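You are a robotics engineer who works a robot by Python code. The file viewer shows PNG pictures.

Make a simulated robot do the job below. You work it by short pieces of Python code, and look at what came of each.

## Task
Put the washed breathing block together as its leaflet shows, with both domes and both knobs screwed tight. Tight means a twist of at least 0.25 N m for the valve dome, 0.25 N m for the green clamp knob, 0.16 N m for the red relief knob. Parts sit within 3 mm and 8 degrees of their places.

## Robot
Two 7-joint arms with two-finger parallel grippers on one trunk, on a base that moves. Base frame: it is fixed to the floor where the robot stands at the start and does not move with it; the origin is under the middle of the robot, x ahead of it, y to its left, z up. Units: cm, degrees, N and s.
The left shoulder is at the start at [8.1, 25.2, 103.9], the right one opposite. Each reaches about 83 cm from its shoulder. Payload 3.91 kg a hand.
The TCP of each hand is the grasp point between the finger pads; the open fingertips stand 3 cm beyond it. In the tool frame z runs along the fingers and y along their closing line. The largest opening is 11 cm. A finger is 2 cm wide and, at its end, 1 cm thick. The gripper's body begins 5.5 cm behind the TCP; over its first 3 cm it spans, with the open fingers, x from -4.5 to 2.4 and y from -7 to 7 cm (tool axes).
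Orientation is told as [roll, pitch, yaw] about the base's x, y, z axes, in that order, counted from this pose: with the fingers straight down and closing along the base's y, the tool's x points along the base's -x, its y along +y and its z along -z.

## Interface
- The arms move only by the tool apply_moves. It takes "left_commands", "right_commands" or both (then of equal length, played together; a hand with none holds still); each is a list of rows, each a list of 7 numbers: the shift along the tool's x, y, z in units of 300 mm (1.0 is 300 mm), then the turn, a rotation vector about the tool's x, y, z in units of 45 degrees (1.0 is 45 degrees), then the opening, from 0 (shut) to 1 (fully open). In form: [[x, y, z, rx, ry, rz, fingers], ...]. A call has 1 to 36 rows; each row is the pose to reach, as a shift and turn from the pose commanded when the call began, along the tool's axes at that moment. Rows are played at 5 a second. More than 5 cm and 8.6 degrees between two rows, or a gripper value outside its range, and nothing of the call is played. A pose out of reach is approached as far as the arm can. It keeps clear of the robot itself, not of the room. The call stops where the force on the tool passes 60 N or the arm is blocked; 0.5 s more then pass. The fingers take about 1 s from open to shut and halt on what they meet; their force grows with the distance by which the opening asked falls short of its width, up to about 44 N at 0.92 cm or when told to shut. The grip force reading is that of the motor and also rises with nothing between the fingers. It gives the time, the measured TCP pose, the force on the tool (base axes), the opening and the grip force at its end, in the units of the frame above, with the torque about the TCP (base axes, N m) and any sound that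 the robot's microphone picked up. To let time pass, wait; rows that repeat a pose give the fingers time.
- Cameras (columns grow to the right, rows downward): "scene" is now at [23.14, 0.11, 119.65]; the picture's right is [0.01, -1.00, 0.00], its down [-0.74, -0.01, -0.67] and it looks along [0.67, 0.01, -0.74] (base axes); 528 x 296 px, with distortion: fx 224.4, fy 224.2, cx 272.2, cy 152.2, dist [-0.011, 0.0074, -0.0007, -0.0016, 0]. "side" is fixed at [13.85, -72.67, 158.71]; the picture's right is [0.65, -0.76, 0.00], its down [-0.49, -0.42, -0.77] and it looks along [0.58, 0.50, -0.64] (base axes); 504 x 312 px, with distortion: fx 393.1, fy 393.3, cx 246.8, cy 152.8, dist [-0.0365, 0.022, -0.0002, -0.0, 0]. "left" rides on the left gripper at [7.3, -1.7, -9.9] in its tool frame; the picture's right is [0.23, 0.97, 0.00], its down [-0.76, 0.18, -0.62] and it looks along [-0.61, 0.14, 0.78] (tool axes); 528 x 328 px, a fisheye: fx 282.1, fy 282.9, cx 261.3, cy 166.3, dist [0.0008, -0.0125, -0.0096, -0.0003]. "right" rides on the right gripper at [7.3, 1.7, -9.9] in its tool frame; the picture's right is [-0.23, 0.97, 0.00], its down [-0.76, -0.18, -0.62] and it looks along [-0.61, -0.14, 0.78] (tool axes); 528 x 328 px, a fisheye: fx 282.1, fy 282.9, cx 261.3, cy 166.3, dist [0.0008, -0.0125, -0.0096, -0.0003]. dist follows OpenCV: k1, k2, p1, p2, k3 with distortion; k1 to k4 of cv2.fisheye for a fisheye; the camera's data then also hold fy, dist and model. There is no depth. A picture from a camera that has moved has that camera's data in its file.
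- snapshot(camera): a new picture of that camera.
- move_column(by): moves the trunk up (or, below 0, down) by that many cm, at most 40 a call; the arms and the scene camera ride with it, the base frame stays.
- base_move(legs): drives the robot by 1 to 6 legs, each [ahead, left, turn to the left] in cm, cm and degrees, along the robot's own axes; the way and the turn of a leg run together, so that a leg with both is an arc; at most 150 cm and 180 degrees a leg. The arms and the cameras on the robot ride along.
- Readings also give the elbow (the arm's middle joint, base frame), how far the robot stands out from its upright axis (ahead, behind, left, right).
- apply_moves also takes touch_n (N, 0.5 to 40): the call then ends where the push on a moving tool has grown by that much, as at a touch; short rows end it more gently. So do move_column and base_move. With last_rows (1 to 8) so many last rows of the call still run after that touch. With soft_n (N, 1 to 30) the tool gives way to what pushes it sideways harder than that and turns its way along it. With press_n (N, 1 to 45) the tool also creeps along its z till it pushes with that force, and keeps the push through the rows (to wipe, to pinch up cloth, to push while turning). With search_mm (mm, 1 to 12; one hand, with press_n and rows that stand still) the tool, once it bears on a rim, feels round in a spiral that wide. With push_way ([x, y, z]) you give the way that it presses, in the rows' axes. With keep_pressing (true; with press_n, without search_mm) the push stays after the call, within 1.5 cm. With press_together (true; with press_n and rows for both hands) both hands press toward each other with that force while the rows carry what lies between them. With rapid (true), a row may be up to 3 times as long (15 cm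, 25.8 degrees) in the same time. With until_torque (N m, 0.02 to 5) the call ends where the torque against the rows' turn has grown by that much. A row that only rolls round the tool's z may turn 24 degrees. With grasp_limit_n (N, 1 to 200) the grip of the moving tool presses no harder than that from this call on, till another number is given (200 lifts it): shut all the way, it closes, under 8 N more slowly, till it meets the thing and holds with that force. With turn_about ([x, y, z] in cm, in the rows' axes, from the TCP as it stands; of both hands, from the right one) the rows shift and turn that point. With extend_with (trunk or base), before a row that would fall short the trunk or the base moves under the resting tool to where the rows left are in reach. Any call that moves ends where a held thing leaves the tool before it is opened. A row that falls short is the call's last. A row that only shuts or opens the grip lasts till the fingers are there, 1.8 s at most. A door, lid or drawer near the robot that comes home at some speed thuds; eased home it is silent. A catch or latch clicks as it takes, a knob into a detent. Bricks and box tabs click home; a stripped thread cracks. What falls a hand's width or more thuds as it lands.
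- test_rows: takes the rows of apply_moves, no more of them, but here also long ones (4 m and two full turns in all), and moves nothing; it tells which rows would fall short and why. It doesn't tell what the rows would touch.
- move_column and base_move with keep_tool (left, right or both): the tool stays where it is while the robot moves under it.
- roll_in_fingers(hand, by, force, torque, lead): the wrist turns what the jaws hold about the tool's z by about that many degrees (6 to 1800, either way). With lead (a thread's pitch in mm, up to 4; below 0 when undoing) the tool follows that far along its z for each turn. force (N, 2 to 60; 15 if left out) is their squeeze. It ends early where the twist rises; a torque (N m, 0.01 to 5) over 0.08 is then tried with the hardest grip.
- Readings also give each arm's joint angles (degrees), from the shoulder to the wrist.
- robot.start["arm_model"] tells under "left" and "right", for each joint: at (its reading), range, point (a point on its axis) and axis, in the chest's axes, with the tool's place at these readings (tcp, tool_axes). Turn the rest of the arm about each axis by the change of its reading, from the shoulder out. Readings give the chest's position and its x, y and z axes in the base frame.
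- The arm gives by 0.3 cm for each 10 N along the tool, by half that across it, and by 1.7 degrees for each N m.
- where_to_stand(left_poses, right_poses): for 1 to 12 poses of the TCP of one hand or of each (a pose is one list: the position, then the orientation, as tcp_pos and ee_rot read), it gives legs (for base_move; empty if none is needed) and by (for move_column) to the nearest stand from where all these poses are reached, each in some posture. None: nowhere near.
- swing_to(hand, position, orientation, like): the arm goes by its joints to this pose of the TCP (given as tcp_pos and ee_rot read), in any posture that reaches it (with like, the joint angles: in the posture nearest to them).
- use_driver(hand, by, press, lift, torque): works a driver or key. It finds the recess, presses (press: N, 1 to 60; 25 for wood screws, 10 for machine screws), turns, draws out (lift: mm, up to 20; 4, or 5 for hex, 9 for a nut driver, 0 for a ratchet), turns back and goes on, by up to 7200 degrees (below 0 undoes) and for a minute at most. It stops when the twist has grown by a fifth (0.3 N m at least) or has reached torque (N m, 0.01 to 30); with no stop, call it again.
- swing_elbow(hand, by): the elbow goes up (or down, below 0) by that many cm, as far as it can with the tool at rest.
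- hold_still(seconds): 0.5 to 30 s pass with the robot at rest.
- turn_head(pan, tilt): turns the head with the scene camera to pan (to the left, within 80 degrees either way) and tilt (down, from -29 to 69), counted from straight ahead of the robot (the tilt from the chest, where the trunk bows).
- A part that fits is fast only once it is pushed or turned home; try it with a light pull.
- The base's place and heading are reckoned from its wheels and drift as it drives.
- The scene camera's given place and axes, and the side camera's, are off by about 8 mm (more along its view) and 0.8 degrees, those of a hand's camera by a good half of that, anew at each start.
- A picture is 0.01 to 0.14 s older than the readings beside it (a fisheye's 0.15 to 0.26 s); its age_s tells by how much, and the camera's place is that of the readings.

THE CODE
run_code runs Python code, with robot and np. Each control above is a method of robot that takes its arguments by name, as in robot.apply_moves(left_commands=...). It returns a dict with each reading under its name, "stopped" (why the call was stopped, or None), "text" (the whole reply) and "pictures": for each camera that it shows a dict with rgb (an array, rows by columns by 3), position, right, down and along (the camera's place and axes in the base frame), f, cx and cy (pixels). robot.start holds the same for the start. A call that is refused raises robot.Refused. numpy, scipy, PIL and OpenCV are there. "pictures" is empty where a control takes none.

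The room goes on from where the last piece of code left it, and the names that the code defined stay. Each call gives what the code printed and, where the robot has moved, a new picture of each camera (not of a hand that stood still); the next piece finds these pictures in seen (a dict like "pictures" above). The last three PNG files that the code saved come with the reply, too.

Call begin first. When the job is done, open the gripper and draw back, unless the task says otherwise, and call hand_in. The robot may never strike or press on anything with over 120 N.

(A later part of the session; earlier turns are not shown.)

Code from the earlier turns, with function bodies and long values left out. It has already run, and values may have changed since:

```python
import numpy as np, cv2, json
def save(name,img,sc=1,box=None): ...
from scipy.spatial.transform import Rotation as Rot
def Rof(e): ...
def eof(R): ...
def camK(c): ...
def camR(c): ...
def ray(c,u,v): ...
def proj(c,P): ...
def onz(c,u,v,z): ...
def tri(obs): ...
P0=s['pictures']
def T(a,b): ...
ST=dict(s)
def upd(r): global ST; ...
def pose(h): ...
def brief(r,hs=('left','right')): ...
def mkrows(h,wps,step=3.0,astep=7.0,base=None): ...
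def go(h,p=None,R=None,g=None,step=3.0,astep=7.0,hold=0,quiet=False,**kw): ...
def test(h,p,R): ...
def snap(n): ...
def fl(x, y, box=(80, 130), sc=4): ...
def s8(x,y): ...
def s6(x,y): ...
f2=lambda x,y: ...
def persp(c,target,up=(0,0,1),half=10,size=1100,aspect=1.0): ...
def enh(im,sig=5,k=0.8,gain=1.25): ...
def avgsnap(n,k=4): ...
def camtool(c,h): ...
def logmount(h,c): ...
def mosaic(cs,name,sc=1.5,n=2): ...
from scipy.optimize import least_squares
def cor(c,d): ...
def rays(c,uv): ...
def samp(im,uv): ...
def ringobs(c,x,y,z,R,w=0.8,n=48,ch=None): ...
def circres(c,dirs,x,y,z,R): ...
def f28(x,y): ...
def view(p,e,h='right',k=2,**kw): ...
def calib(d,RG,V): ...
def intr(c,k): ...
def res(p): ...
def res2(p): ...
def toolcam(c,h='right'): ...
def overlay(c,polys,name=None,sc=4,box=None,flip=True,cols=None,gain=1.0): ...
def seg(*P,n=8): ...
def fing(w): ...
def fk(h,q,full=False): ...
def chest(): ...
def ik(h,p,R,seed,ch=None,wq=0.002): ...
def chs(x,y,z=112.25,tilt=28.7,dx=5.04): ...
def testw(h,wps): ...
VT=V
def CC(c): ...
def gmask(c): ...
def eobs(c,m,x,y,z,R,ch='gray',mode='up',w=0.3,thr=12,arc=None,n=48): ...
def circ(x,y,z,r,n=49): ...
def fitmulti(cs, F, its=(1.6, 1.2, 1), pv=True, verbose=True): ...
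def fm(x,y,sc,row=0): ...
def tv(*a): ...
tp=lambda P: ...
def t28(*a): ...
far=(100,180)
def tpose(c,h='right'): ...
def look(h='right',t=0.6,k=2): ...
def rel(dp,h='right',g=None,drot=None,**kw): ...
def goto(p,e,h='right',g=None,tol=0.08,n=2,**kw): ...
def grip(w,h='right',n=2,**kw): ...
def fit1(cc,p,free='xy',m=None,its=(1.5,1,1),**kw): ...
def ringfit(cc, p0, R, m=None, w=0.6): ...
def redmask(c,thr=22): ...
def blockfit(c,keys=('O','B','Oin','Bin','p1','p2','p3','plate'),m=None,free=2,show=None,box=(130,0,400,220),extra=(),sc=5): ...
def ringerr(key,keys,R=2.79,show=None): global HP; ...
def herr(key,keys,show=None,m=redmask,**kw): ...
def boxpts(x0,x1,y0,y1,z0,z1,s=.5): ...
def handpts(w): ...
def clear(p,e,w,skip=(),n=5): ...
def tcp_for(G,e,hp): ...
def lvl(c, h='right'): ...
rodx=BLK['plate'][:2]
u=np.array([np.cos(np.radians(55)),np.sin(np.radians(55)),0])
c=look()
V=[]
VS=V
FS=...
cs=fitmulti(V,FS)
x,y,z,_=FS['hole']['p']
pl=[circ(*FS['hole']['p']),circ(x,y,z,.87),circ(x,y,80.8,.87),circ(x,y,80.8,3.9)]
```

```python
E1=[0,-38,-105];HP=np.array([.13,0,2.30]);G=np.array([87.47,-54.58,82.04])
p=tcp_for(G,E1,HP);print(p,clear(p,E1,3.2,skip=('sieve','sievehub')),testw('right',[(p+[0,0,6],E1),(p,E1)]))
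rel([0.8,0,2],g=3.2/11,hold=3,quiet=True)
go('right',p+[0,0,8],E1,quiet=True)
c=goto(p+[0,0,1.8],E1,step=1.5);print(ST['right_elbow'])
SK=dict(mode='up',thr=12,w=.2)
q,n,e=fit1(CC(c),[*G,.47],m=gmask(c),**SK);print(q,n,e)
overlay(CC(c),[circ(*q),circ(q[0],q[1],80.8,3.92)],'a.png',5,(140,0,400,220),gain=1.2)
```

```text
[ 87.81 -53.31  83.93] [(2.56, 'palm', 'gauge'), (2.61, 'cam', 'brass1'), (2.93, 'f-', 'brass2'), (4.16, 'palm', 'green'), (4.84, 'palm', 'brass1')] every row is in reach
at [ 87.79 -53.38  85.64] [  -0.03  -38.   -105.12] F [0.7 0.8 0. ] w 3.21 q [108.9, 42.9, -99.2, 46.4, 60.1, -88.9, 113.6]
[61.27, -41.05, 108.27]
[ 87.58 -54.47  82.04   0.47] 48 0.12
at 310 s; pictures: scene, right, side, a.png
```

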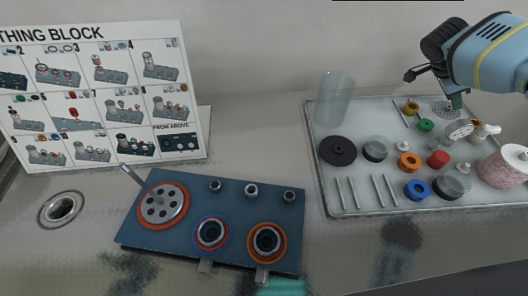

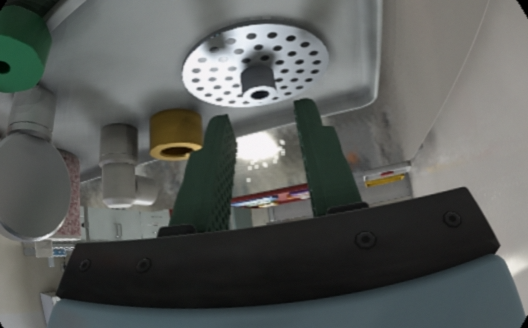

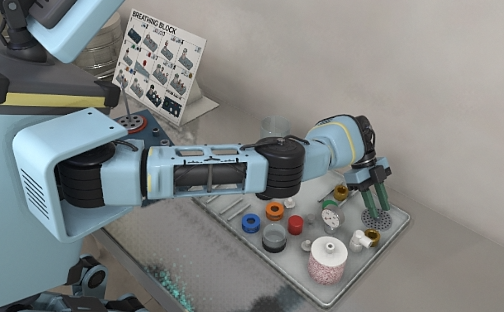

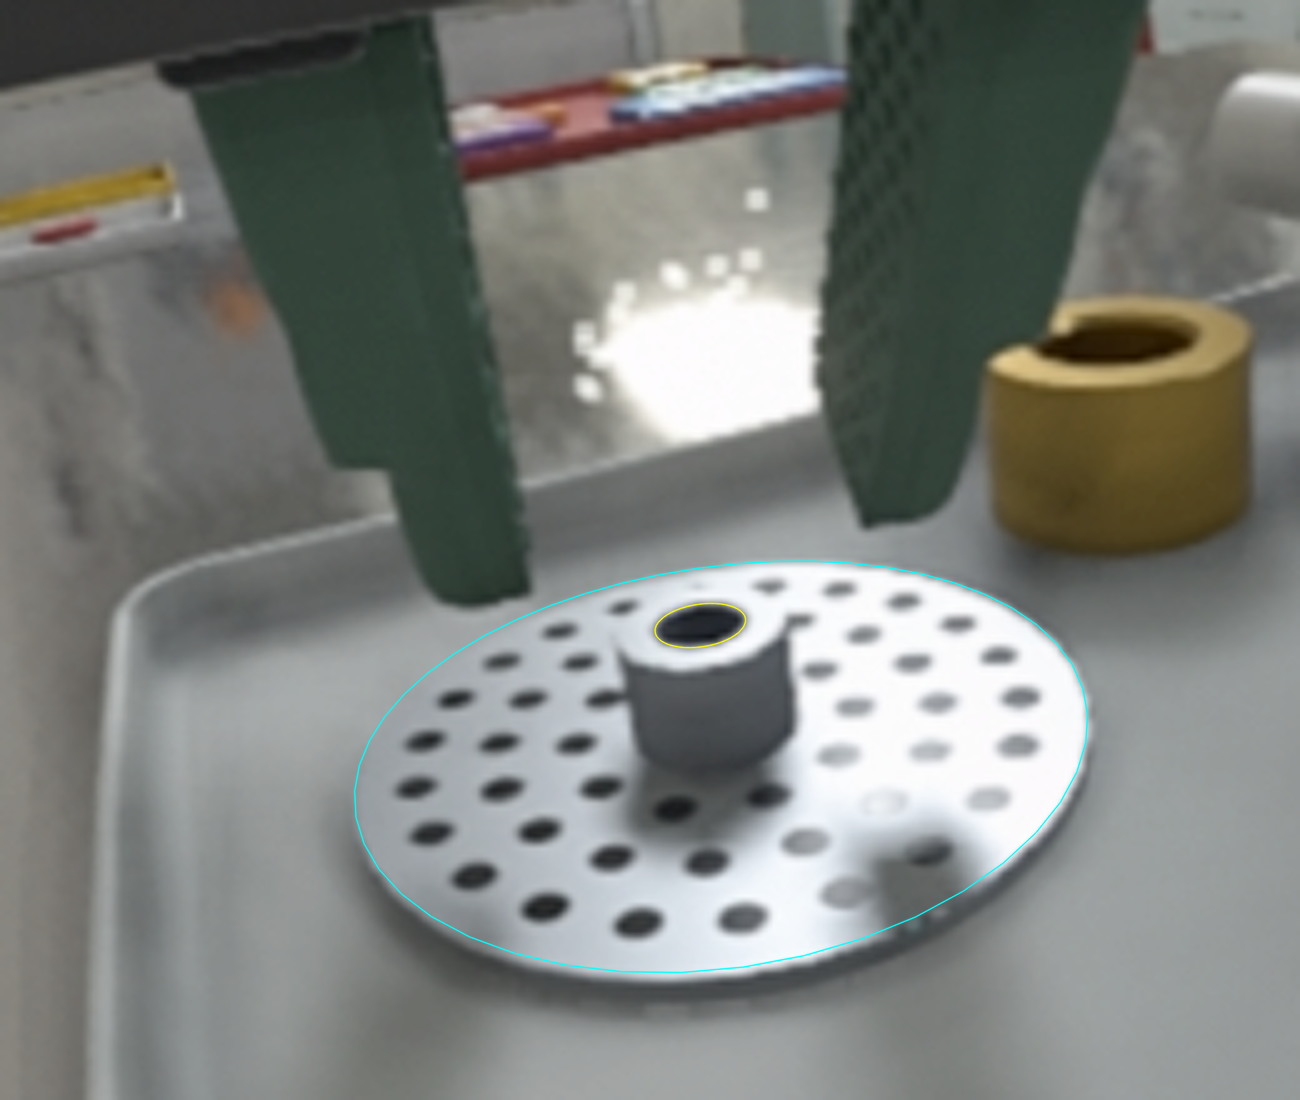

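```python
G=np.array([87.55,-54.52,82.04]);p=tcp_for(G,E1,HP)
r=go('right',p,None,step=.25,touch_n=2,quiet=True);print(r['stopped'])
c=look();q,n,e=fit1(CC(c),[*G,.47],m=gmask(c),**SK);print(q,n,e,c['R'].T@(q[:3]-c['tcp']),'corner',(c['tcp']+c['R']@[1,0,3])[2]);C0=c
r=grip(0,grasp_limit_n=15)
c=look();C1=c;print(c['F'])
r=rel([0,0,2],step=.5)
c=look();C2=c
o=c['R']@HP
overlay(lvl(c),[circ(*o,.47),circ(o[0],o[1],o[2]-1.24,3.92)],'a.png',5,(140,0,400,220),gain=1.2)
```

```text
None
[ 87.65 -54.44  82.04   0.47] 48 0.22 [0.2  0.02 2.18] corner 80.90052621731265
right pos [87.98, -53.28, 83.89] rot [-0.1, -38.0, -105.2] F [0.2, -0.4, -0.2] T [0.03, 0.03, 0.0] w 1.72 gf 12.3 q [106.9, 41.5, -98.7, 43.8, 59.9, -87.1, 113.6]
t 314.2 stopped None ["right joints allow a turn about the tool's z of: [60.0, -290.0]"]
[ 0.8 -0.8  1.5]
right pos [87.9, -53.23, 85.98] rot [0.0, -37.8, -105.2] F [-0.8, -0.6, 0.1] T [0.02, -0.03, -0.03] w 1.72 gf 12.7 q [108.8, 43.0, -98.1, 46.6, 59.4, -89.5, 113.5]
t 315.9 stopped None ["right joints allow a turn about the tool's z of: [60.0, -290.0]"]
at 317 s; pictures: scene, right, side, a.png
```

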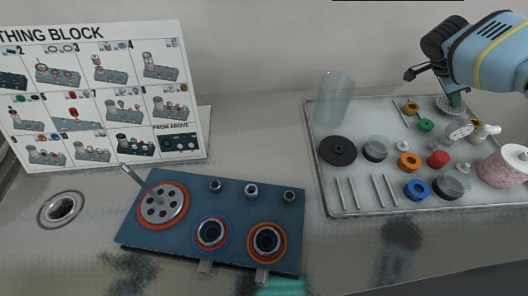

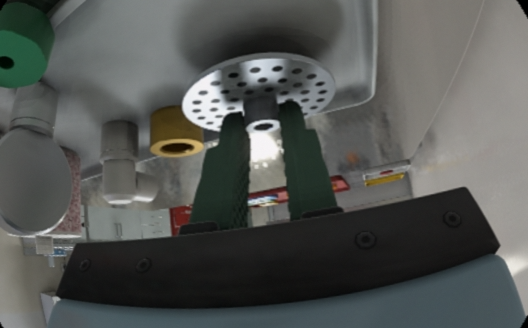

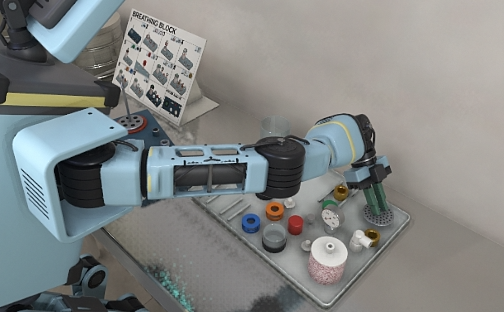

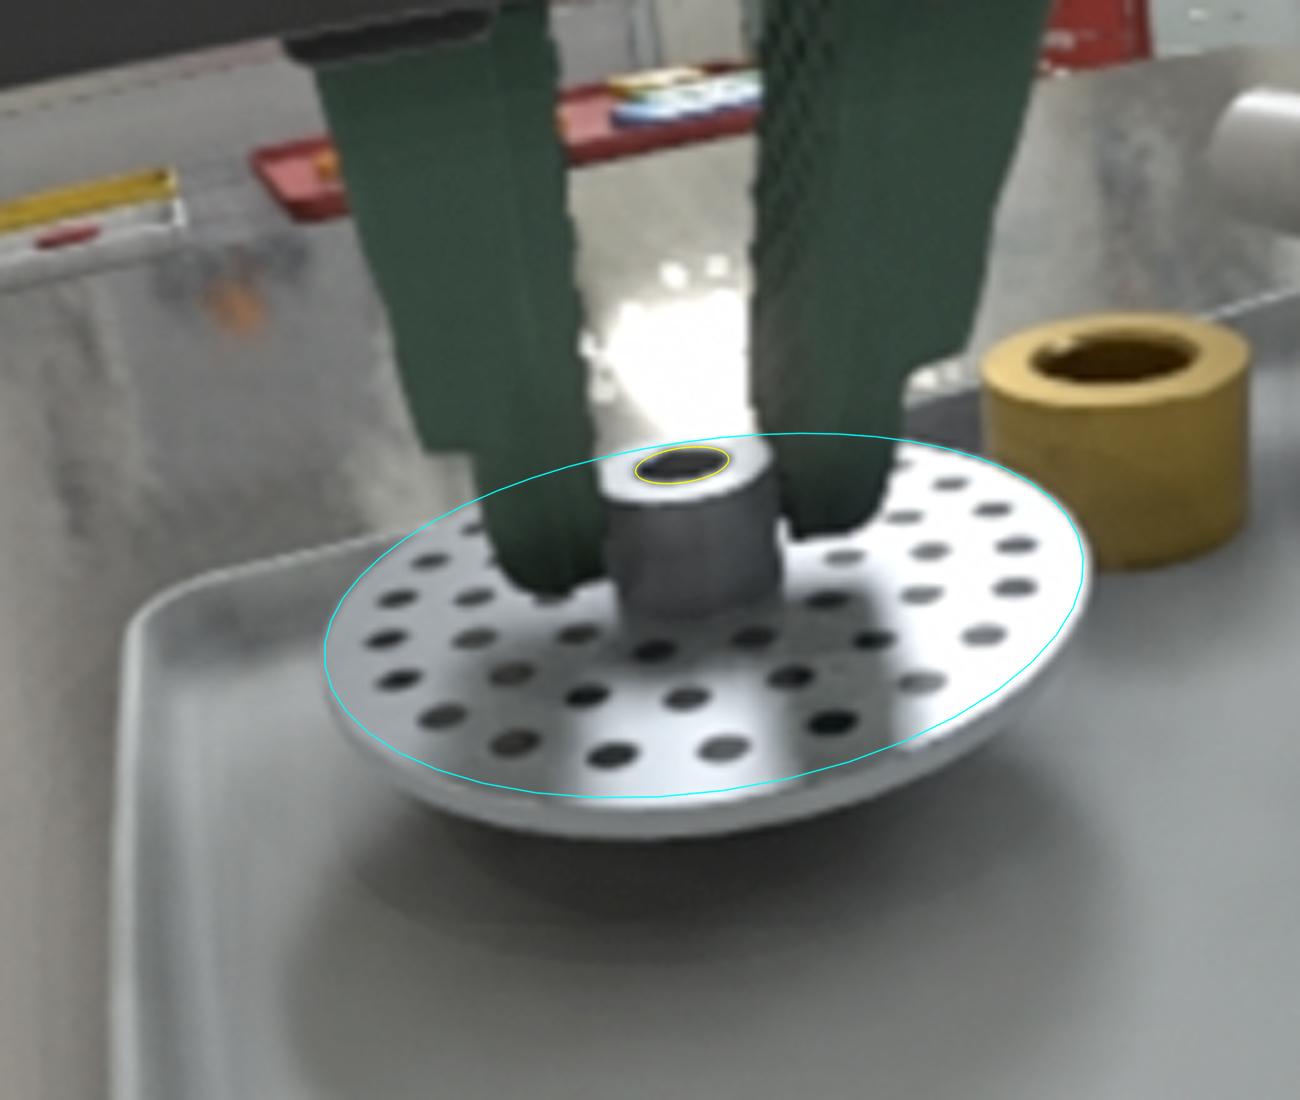

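```python
def dots(c,cen,rad,thr=12):
    g=c['rgb'].astype(np.float32).mean(2);bh=cv2.morphologyEx(g,cv2.MORPH_BLACKHAT,cv2.getStructuringElement(cv2.MORPH_ELLIPSE,(9,9)));cl=cv2.morphologyEx(g,cv2.MORPH_CLOSE,cv2.getStructuringElement(cv2.MORPH_ELLIPSE,(9,9)))
    rel_=bh/(cl+10);n,lab,st,ce=cv2.connectedComponentsWithStats(((rel_>.22)&(bh>thr)).astype(np.uint8));out=[]
    for i in range(1,n):
        if 5<=st[i,4]<=70 and st[i,2]<14 and st[i,3]<10:
            yy,xx=np.nonzero(lab==i);w=rel_[yy,xx]-.2;uv=np.array([(xx*w).sum(),(yy*w).sum()])/w.sum();out.append(uv)
    return np.array(out)
def ondots(cc,uv,cen,rad):
    P=np.array([onz(cc,*a,cen[2]) for a in uv]);r=np.hypot(*(P[:,:2]-cen[:2]).T);k=(r<rad)&(r>1.15);return uv[k],P[k],r[k]
cen=np.array([87.47,-54.58,80.8]);Ds=[]
for c_,cc in zip(VS,cs):
    uv,P,r=ondots(cc,dots(c_,cen,3.7),cen,3.7);Ds.append((uv,P));print(len(r),np.sort(r).round(2))
```

```text
45 [1.48 1.49 1.49 1.52 1.52 1.52 1.52 2.35 2.36 2.36 2.36 2.37 2.37 2.37 2.37 2.38 2.38 2.38 2.39 2.39 2.39 2.39 2.39 3.23 3.24 3.24 3.24 3.25 3.25
 3.25 3.25 3.25 3.25 3.25 3.25 3.26 3.26 3.26 3.26 3.27 3.27 3.27 3.27 3.27 3.27]
47 [1.47 1.49 1.49 1.51 1.51 1.53 1.54 1.54 1.6  2.34 2.35 2.35 2.35 2.36 2.36 2.36 2.37 2.38 2.38 2.39 2.4  2.4  2.4  2.41 2.41 3.22 3.22 3.22 3.22
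 3.23 3.23 3.23 3.24 3.24 3.24 3.25 3.25 3.26 3.26 3.27 3.27 3.27 3.28 3.28 3.28 3.28 3.28]
47 [1.49 1.5  1.52 1.53 1.54 1.55 1.55 1.56 1.58 2.34 2.34 2.35 2.35 2.36 2.37 2.38 2.38 2.39 2.4  2.41 2.41 2.42 2.42 2.42 2.42 3.21 3.22 3.22 3.22
 3.22 3.23 3.24 3.24 3.25 3.26 3.26 3.27 3.28 3.28 3.28 3.29 3.29 3.29 3.29 3.3  3.3  3.3 ]
at 317 s; pictures: none, as the robot has not moved
```

```python
P=Ds[1][1];DM=np.c_[P[:,:2]-cen[:2],np.zeros(len(P))]
DR=np.array([1.51,2.38,3.255]);rr_=np.hypot(DM[:,0],DM[:,1]);k=np.abs(rr_[:,None]-DR).argmin(1)
# regular pattern: count and phase of each circle
DMs=[]
for j,N in enumerate((10,16,22)):
    a=np.arctan2(DM[k==j,1],DM[k==j,0]);z=np.exp(1j*N*a).mean();print(N,abs(z));ph=np.angle(z)/N;aa=ph+np.arange(N)*2*np.pi/N;DMs.append(np.c_[DR[j]*np.cos(aa),DR[j]*np.sin(aa),np.zeros(N)])
DM=np.vstack(DMs)
def sievepose(c,x0,show=None):
    cc=lvl(c);uv=dots(c,None,None);x=np.array(x0,float)
    mod=lambda x:DM@Rot.from_euler('zxy',[x[5],x[3],x[4]],degrees=True).as_matrix().T+x[:3]
    for gate in(4,2.5,1.5):
        pu=proj(cc,mod(x));D=np.linalg.norm(pu[:,None]-uv[None],axis=2);i=np.nonzero(D.min(1)<gate)[0];j=D.argmin(1)[i]
        f=least_squares(lambda x:(proj(cc,mod(x)[i])-uv[j]).ravel(),x,loss='soft_l1',f_scale=.3);x=f.x
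    if show: overlay(cc,[[a] for a in mod(x)],show,5,(140,0,400,220))
    return x,len(i),round(float(f.fun.std()),2)
for c in (C0,C1,C2):
    x,n,e=sievepose(c,[*(c['R']@HP-[0,0,1.24]),0,0,0],'a.png');print(x,n,e,'tool',c['R'].T@x[:3],'abs',c['tcp']+x[:3])
```

```text
10 0.9839501535291322
16 0.9878472636697052
22 0.9880909006265323
[-0.29 -1.16 -3.11  0.16  0.02 -0.13] 31 0.24 tool [0.97 0.03 3.19] abs [ 87.65 -54.45  80.77]
[-0.31 -1.19 -3.13  0.16  0.02 -0.12] 31 0.22 tool [0.96 0.01 3.22] abs [ 87.64 -54.47  80.76]
[-0.31 -1.19 -3.13  0.17  0.   -0.1 ] 31 0.23 tool [0.96 0.01 3.22] abs [ 87.65 -54.48  82.8 ]
at 317 s; pictures: a.png
```

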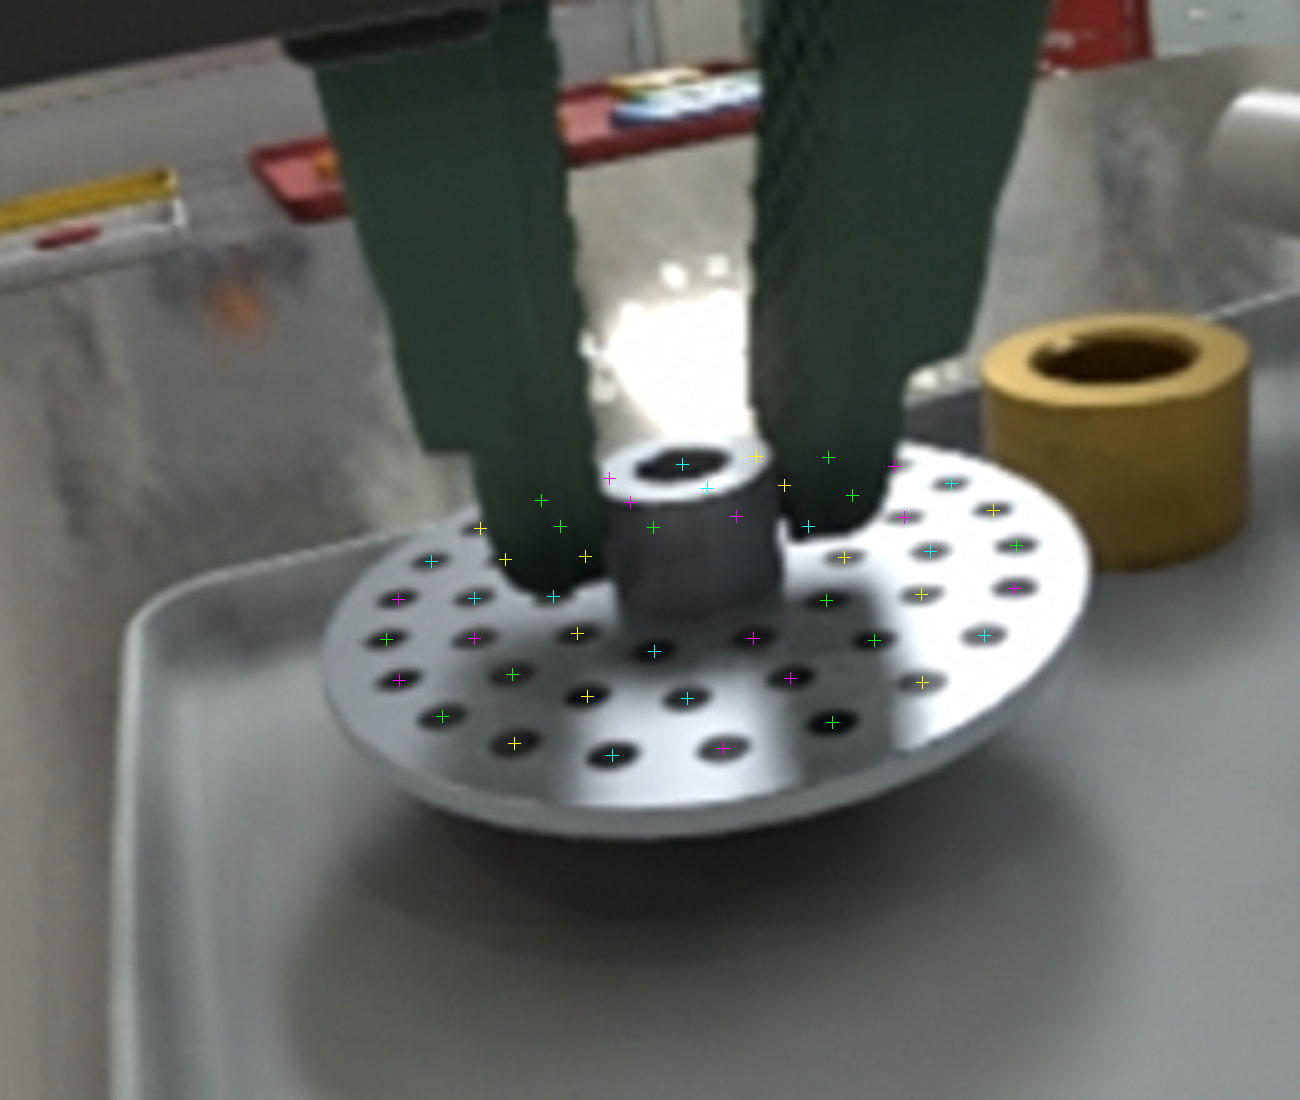

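```python
HD_=np.array([.96,.01,3.22]);HP=HD_+0.28*np.array([np.sin(np.radians(38)),0,np.cos(np.radians(38))])
rel([-1,2,12],step=2,quiet=True)
print(testw('right',[([82,-35,103],[0,-38,-50]),([78,-18,104],[0,-38,0]),([70,0,105],[0,-38,40])]))
go('right',[82,-35,103],[0,-38,-50],quiet=True);go('right',[78,-18,104],[0,-38,0],quiet=True);go('right',[70,0,105],[0,-38,40],quiet=True)
E2=[0,-38,55];v=np.array([-u[1],u[0],0])
c=goto(tcp_for(np.r_[rodx,101.2]-v*5.5,E2,HP),E2,step=2);RA=c
def rodov(c,name,xy=None,box=(140,0,400,220),sc=5,extra=()):
    xy=rodx if xy is None else xy
    overlay(CC(c),[seg([*(xy+v[:2]*s*.4),86],[*(xy+v[:2]*s*.4),100.5]) for s in(-1,1)]+[circ(*xy,100.5,.4)]+list(extra),name,sc,box,gain=1.2)
rodov(c,'a.png',box=(190,0,450,220))
```

```text
every row is in reach
at [ 72.48  18.51 104.61] [ -0.11 -37.99  55.2 ] F [ 0.1  0.  -0.7] w 1.72 q [126.7, 8.0, -88.2, 107.2, 71.3, -64.1, 51.0]
at 328 s; pictures: scene, right, side, a.png
```

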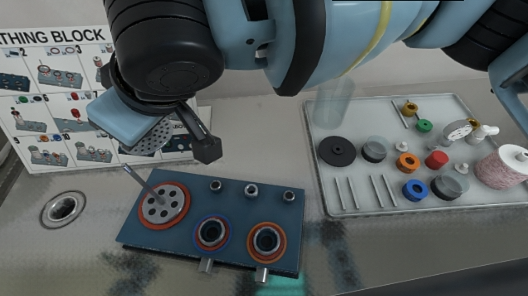

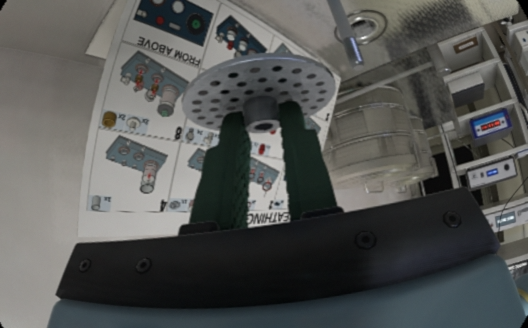

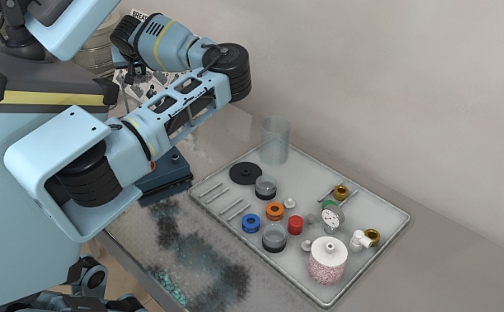

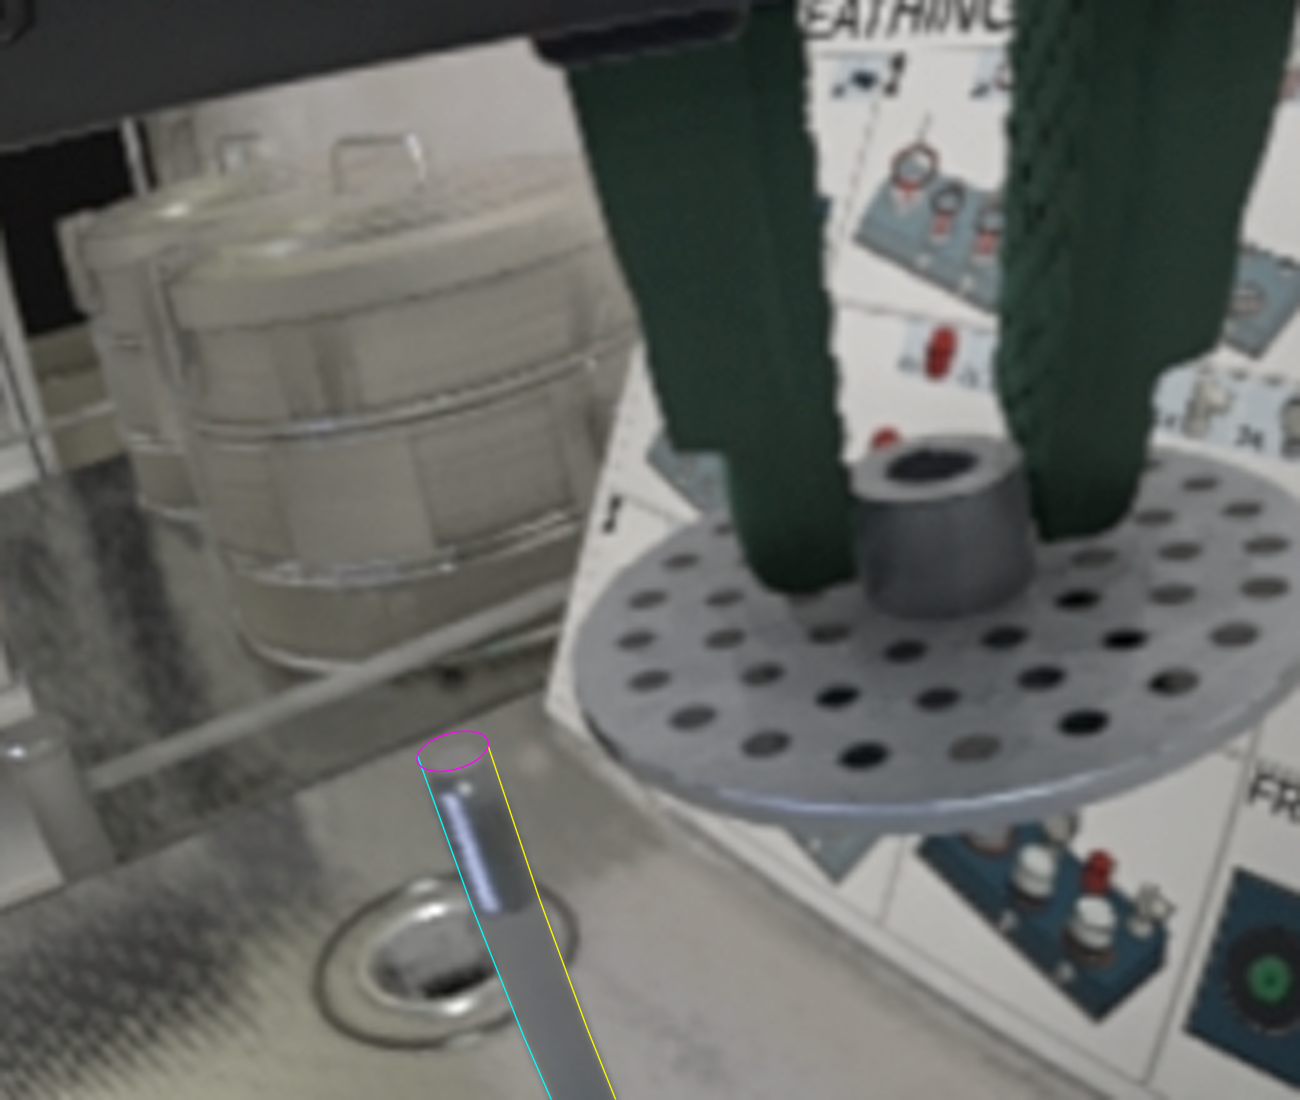

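```python
def rodplane(cc,zs,xy=None,r=.4,w=.3,m=None):
    # sideways offset of the rod from its predicted line, seen from this camera
    xy=rodx if xy is None else xy;o=np.array(cc['position'])[:2];d=(xy-o)/np.linalg.norm(xy-o);nn=np.array([-d[1],d[0]]);im=cc['rgb'].astype(float)
    ts=np.linspace(-r-w,r+w,71);out=[]
    for z in zs:
        uv=proj(cc,np.c_[xy+ts[:,None]*nn,np.full(71,z)]);pr=np.stack([samp(im[...,k],uv) for k in range(3)],1)
        if np.isnan(pr).any(): continue
        g=np.linalg.norm(np.gradient(cv2.GaussianBlur(pr,(1,0),0,sigmaY=1.5),axis=0),axis=1);e=[]
        for sl in(ts<-r+w*.7,ts>r-w*.7):
            gg=np.where(sl,g,0);ww=np.clip(gg-.6*gg.max(),0,None);e.append(((ts*ww).sum()/ww.sum(),gg.max()))
        if abs(e[1][0]-e[0][0]-2*r)<.12: out.append(((e[0][0]+e[1][0])/2,e[1][0]-e[0][0]))
    out=np.array(out).reshape(-1,2);print('rod offset',np.median(out[:,0]).round(3),'sd',out[:,0].std().round(3),'width',np.median(out[:,1]).round(3),len(out),'normal',nn)
    return nn,np.median(out[:,0])
a=rodplane(CC(RA),np.arange(94,98.2,.1))
rel([0,0,1],quiet=True)
go('right',tcp_for(np.r_[rodx,102.2]+v*5.5,E2,HP),E2,quiet=True,step=1.5)
RB_=goto(tcp_for(np.r_[rodx,101.2]+v*5.5,E2,HP),E2);rodov(RB_,'a.png',box=(90,0,350,220))
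b=rodplane(CC(RB_),np.arange(94,98.2,.1))
print(np.linalg.solve([a[0],b[0]],[a[1],b[1]]))
```

```text
rod offset -0.012 sd 0.028 width 0.785 19 normal [-0.95  0.3 ]
at [ 63.43  24.92 104.43] [ -0.12 -38.28  54.78] F [ 0.3  0.  -0.4] w 1.72 q [128.5, -5.9, -88.1, 109.1, 66.2, -69.5, 67.6]
rod offset -0.1 sd 0.026 width 0.813 28 normal [-0.44  0.9 ]
[-0.03 -0.12]
at 335 s; pictures: scene, right, side, a.png
```

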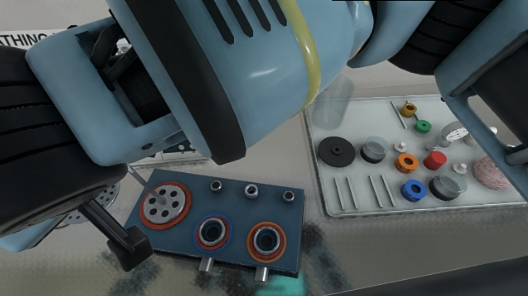

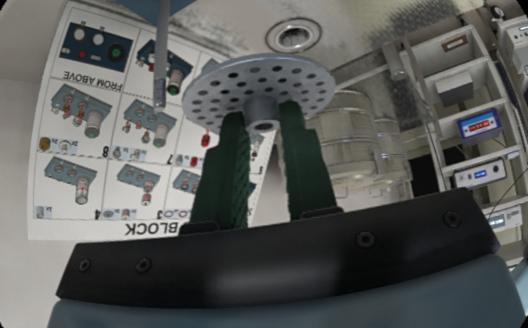

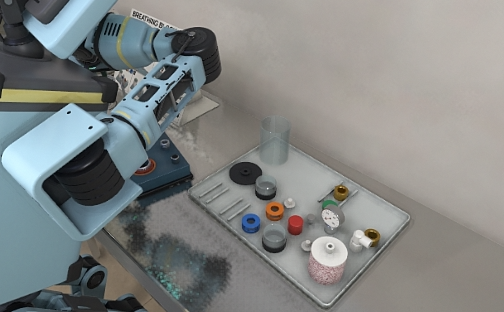

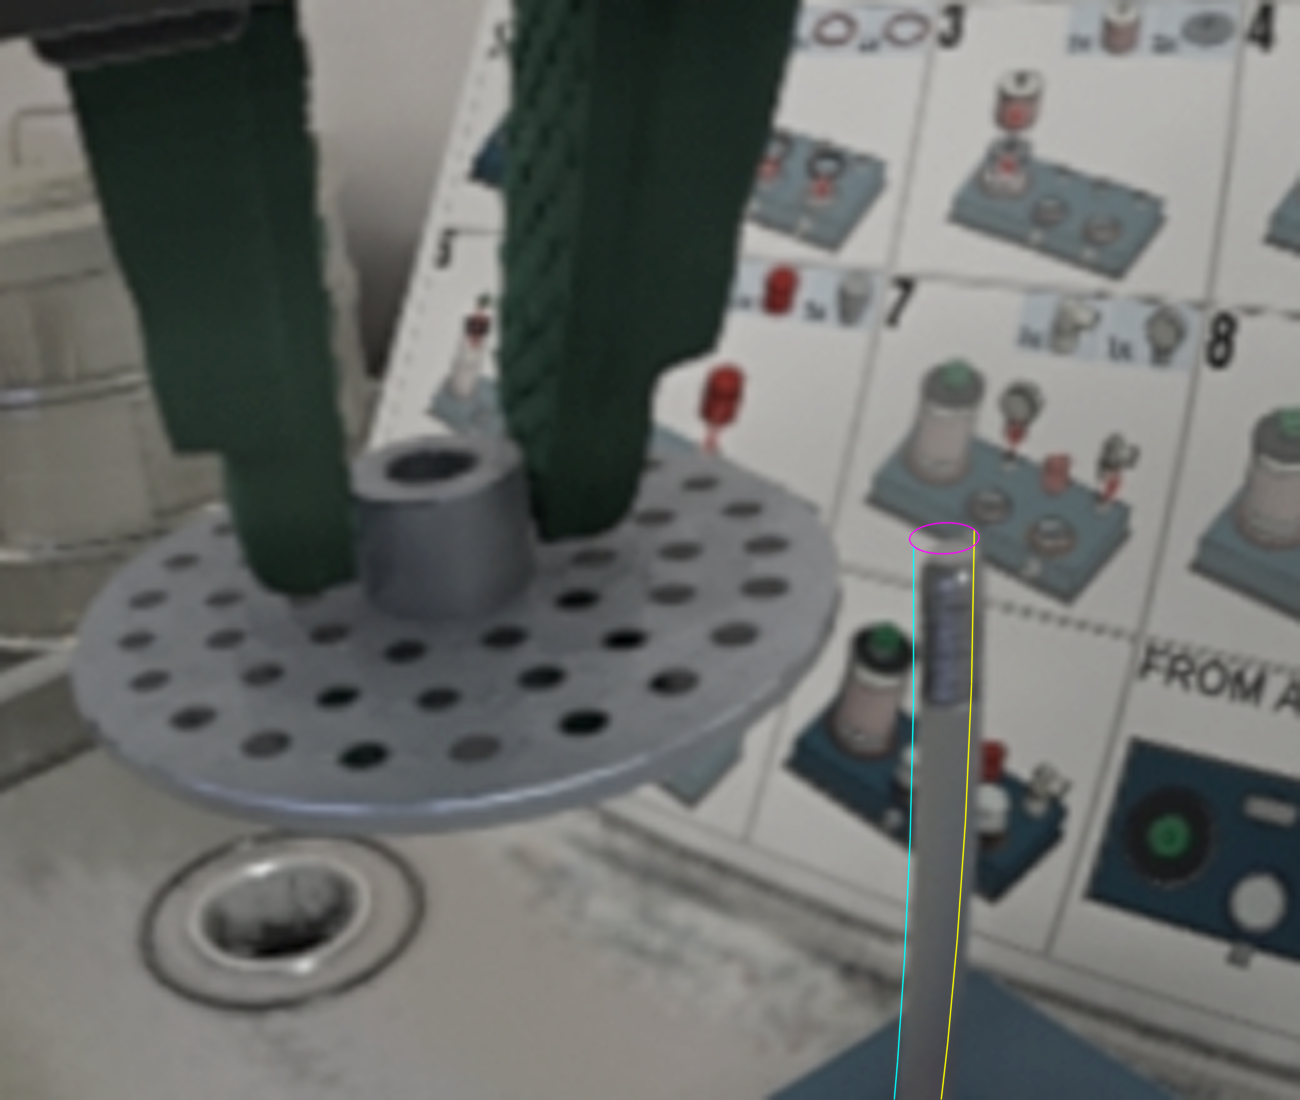

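```python
rod2=np.array([68.59,22.46])
go('right',tcp_for(np.r_[rod2,101.3],E2,HP),E2,quiet=True,step=1.5)
for i in range(4):
    c=look();nn,off=rodplane(CC(c),np.arange(93,97.5,.1),rod2)
    tgt=rod2+nn*off;b=c['tcp']+c['R']@HP;err=tgt-b[:2];print('err',err,b,eof(c['R']))
    if np.hypot(*err)<.08: break
    rel([*(err*.7),0],hold=1,quiet=True)
r=rel([0,0,99.3-b[2]],step=.08,touch_n=2.5)
c=look();b=c['tcp']+c['R']@HP;print(b,c['F']);rodov(c,'a.png',rod2)
```

```text
rod offset 0.016 sd 0.011 width 0.784 35 normal [-0.75  0.66]
err [0.14 0.29] [ 68.44  22.18 101.56] [  0.54 -37.99  54.46]
rod offset 0.034 sd 0.007 width 0.782 31 normal [-0.74  0.67]
err [-0.04 -0.15] [ 68.6   22.64 101.39] [  0.59 -38.01  54.37]
rod offset 0.044 sd 0.012 width 0.778 35 normal [-0.75  0.66]
err [0.05 0.06] [ 68.51  22.43 101.39] [  0.52 -38.01  54.52]
rod offset 0.001 sd 0.01 width 0.78 34 normal [-0.75  0.66]
err [-0.08  0.05] [ 68.67  22.41 101.31] [  0.53 -38.01  54.44]
right pos [67.91, 21.58, 103.13] rot [0.5, -38.0, 54.5] F [0.4, 0.0, -0.7] T [0.0, -0.01, -0.01] w 1.68 gf 12.8 q [127.1, 1.8, -90.0, 109.6, 67.2, -65.2, 61.1]
t 346.0 stopped stopped in row 24 (right hand): the force on the tool changed by as much as was asked; the commanded pose now lies on the row's line, as far along as the tool got ["right joints allow a turn about the tool's z of: [150.0, -240.0]", "stopped in row 24 (right hand): the force on the tool changed by as much as was asked; the commanded pose now lies on the row's line, as far along as the tool got"]
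[68.63 22.64 99.7 ] [-0.1 -0.2 -0.3]
at 347 s; pictures: scene, right, side, a.png
```

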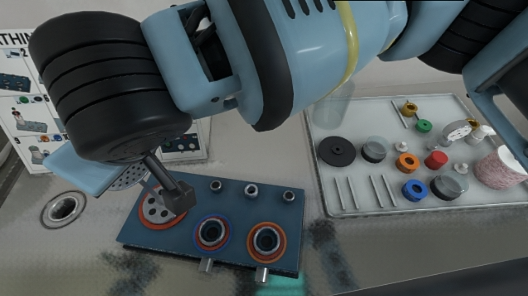

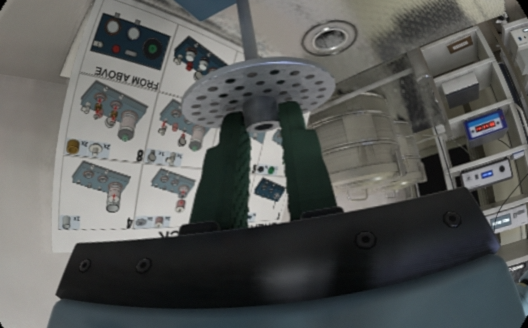

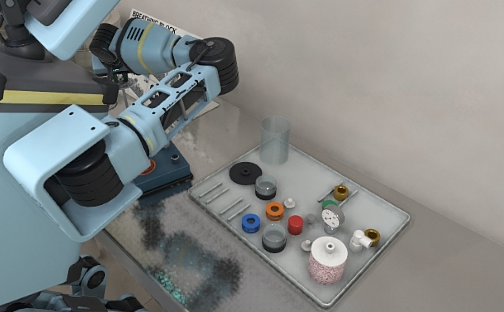

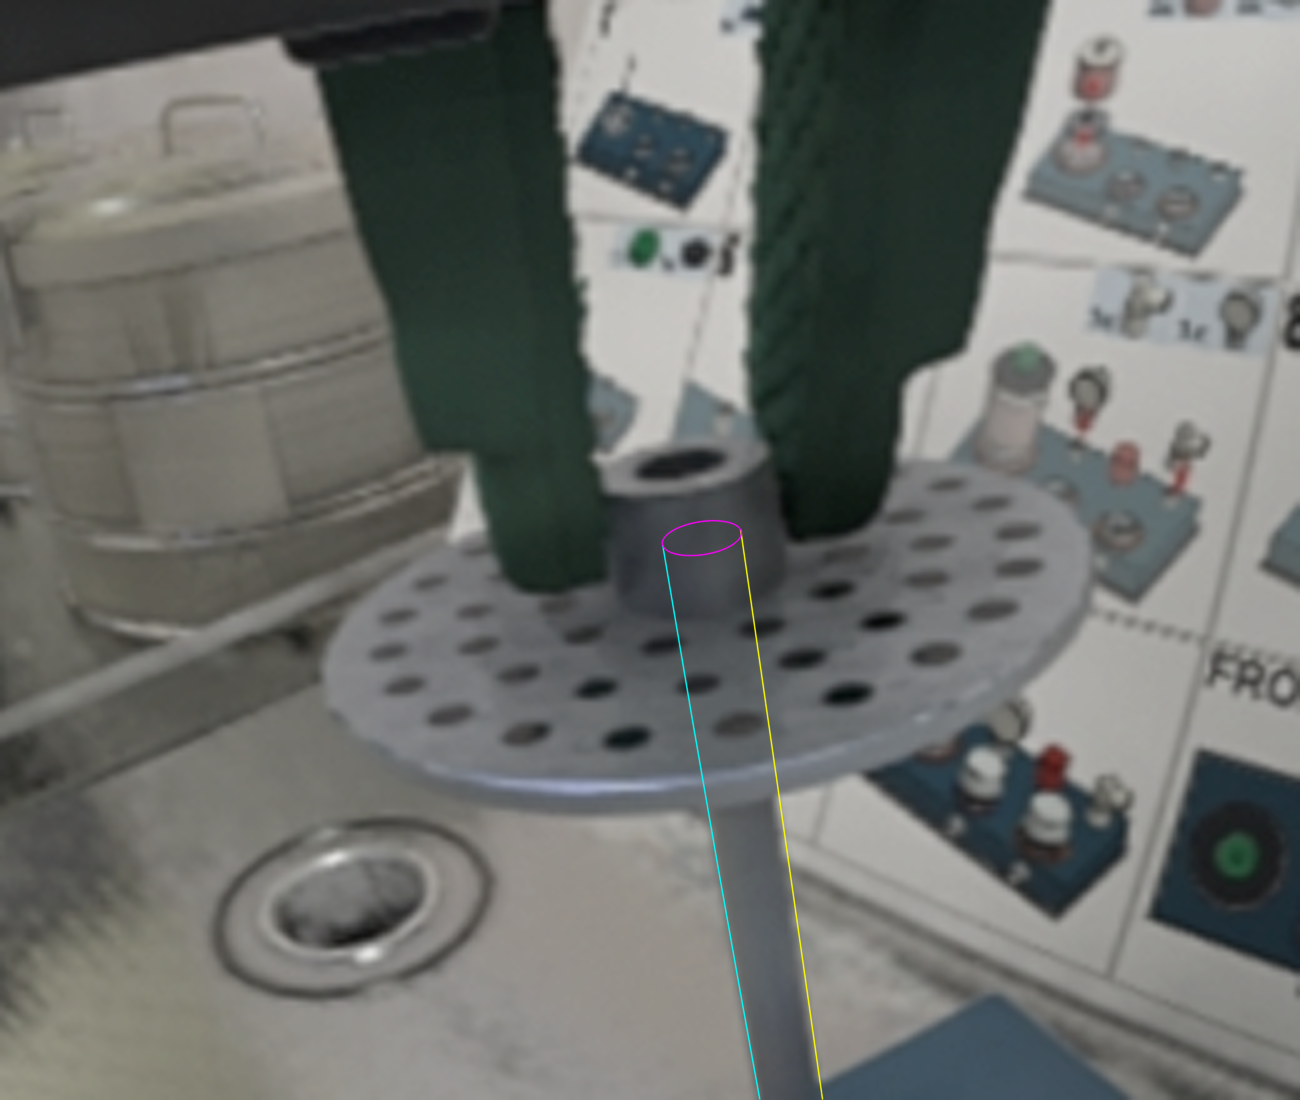

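```python
x,n,e=sievepose(c,[*(c['R']@HD_),0,0,160]);print(x,n,e,c['R'].T@x[:3])
best=None
for a0 in range(150,175,3):
  for tl in(0,4):
    try:
        xx=sievepose(c,[*(c['R']@HD_),-tl*.82,tl*.57,a0])
        if best is None or xx[1]>best[1]: best=xx
    except Exception as ex: pass
print(best,c['R'].T@best[0][:3],c['tcp']+best[0][:3])
r=rel([-.03,-.15,0],hold=2)
r=rel([0,0,-1.8],step=.08,touch_n=3)
c=look();b=c['tcp']+c['R']@HP;print(b,c['F']);rodov(c,'a.png',rod2)
```

```text
[  0.66   0.96  -3.12  -4.04   2.02 162.17] 31 0.17 [ 1.01 -0.    3.18]
(array([  0.66,   0.96,  -3.12,  -4.04,   2.02, 162.17]), 31, 0.17) [ 1.01 -0.    3.18] [68.6  22.58 99.98]
right pos [68.11, 21.47, 103.21] rot [0.5, -38.0, 54.5] F [-0.8, -0.2, -1.5] T [0.0, -0.03, 0.02] w 1.68 gf 12.6 q [127.2, 2.0, -89.9, 109.7, 67.4, -65.2, 60.8]
t 347.2 stopped None ["right joints allow a turn about the tool's z of: [150.0, -240.0]"]
right pos [67.87, 21.4, 101.35] rot [0.5, -38.0, 54.5] F [-0.4, 0.9, -0.3] T [0.04, 0.0, -0.04] w 1.68 gf 12.2 q [125.2, 1.9, -91.7, 110.2, 64.4, -64.5, 62.0]
t 352.2 stopped None ["right joints allow a turn about the tool's z of: [150.0, -210.0]"]
[68.61 22.53 97.92] [ 0.5 -0.4 -0.5]
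at 353 s; pictures: scene, right, side, a.png
```

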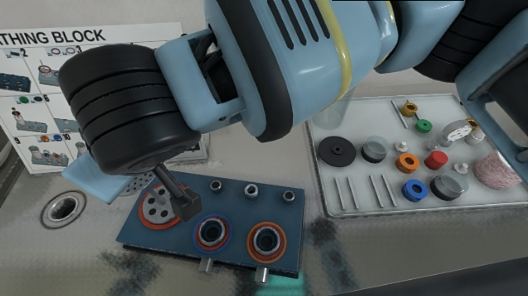

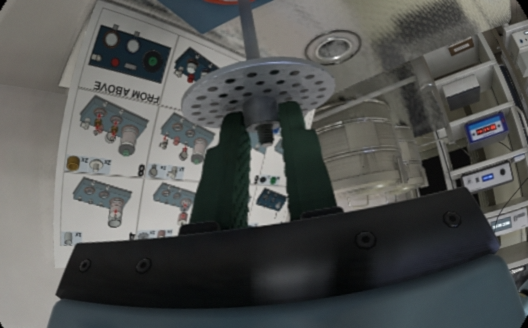

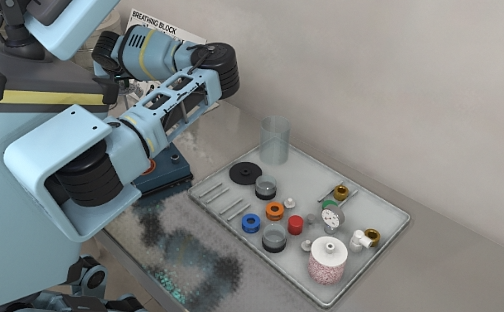

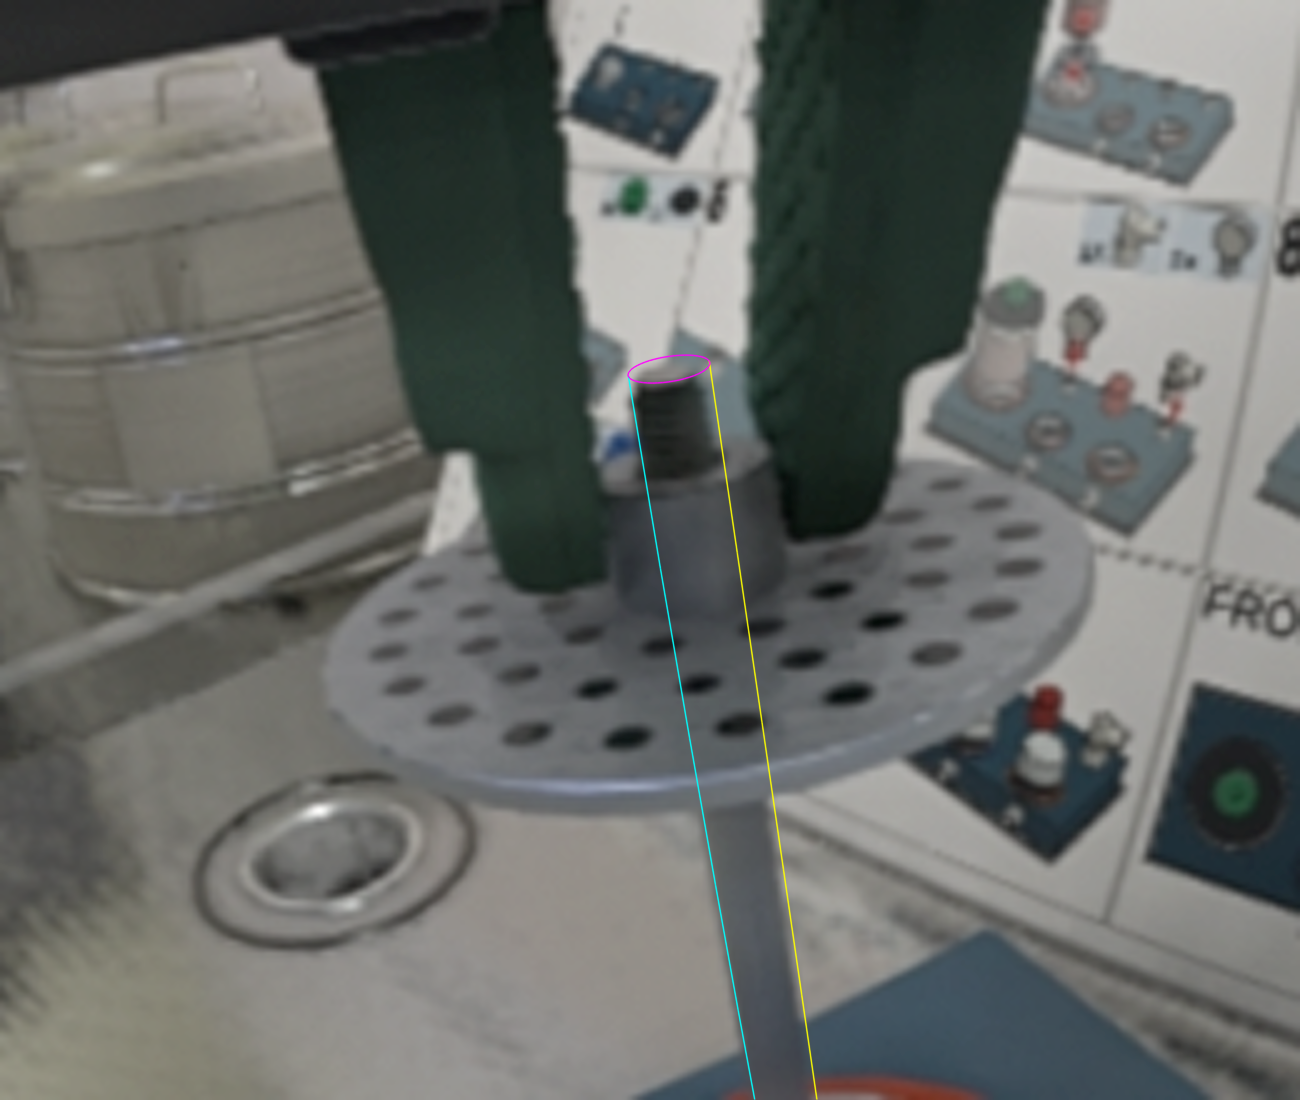

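```python
for i in range(6):
    c=look();b=c['tcp']+c['R']@HP;print(b,c['F'])
    if b[2]<87.3: break
    Fh=c['F'][:2];adj=np.where(np.abs(Fh)>1.2,Fh*.03,0)
    r=rel([*adj,max(-4,86.9-b[2])],step=.3,touch_n=6,quiet=True);print(r['stopped'])
r=rel([0,0,85.75-b[2]],step=.07,touch_n=4)
c=look();b=c['tcp']+c['R']@HP;print(b,c['F']);rodov(c,'a.png',rod2)
x,n,e=sievepose(c,[*(c['R']@HD_),-1,.5,162]);print(x,n,e,c['tcp']+x[:3])
```

```text
[68.61 22.53 97.93] [ 0.4 -0.3 -0.1]
None
[68.48 22.42 94.03] [-2.7 -2.   1.3]
None
[68.53 22.39 89.96] [-0.5 -0.4 -0.8]
None
[68.43 22.32 86.83] [ 0.5 -1.3 -0.4]
right pos [67.88, 21.23, 89.62] rot [0.1, -38.1, 54.9] F [0.4, 0.1, 0.7] T [0.03, 0.0, 0.02] w 1.63 gf 12.9 q [113.6, 0.8, -102.8, 108.7, 47.2, -59.5, 67.2]
t 367.7 stopped stopped in row 15 (right hand): the force on the tool changed by as much as was asked; the commanded pose now lies on the row's line, as far along as the tool got ["right joints allow a turn about the tool's z of: [160.0, -90.0]", "stopped in row 15 (right hand): the force on the tool changed by as much as was asked; the commanded pose now lies on the row's line, as far along as the tool got"]
[68.57 22.28 86.28] [-0.5 -1.  -0.3]
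[  0.68   0.82  -3.18   2.15   0.04 164.24] 2 0.0 [68.55 22.08 86.51]
at 368 s; pictures: scene, right, side, a.png
```

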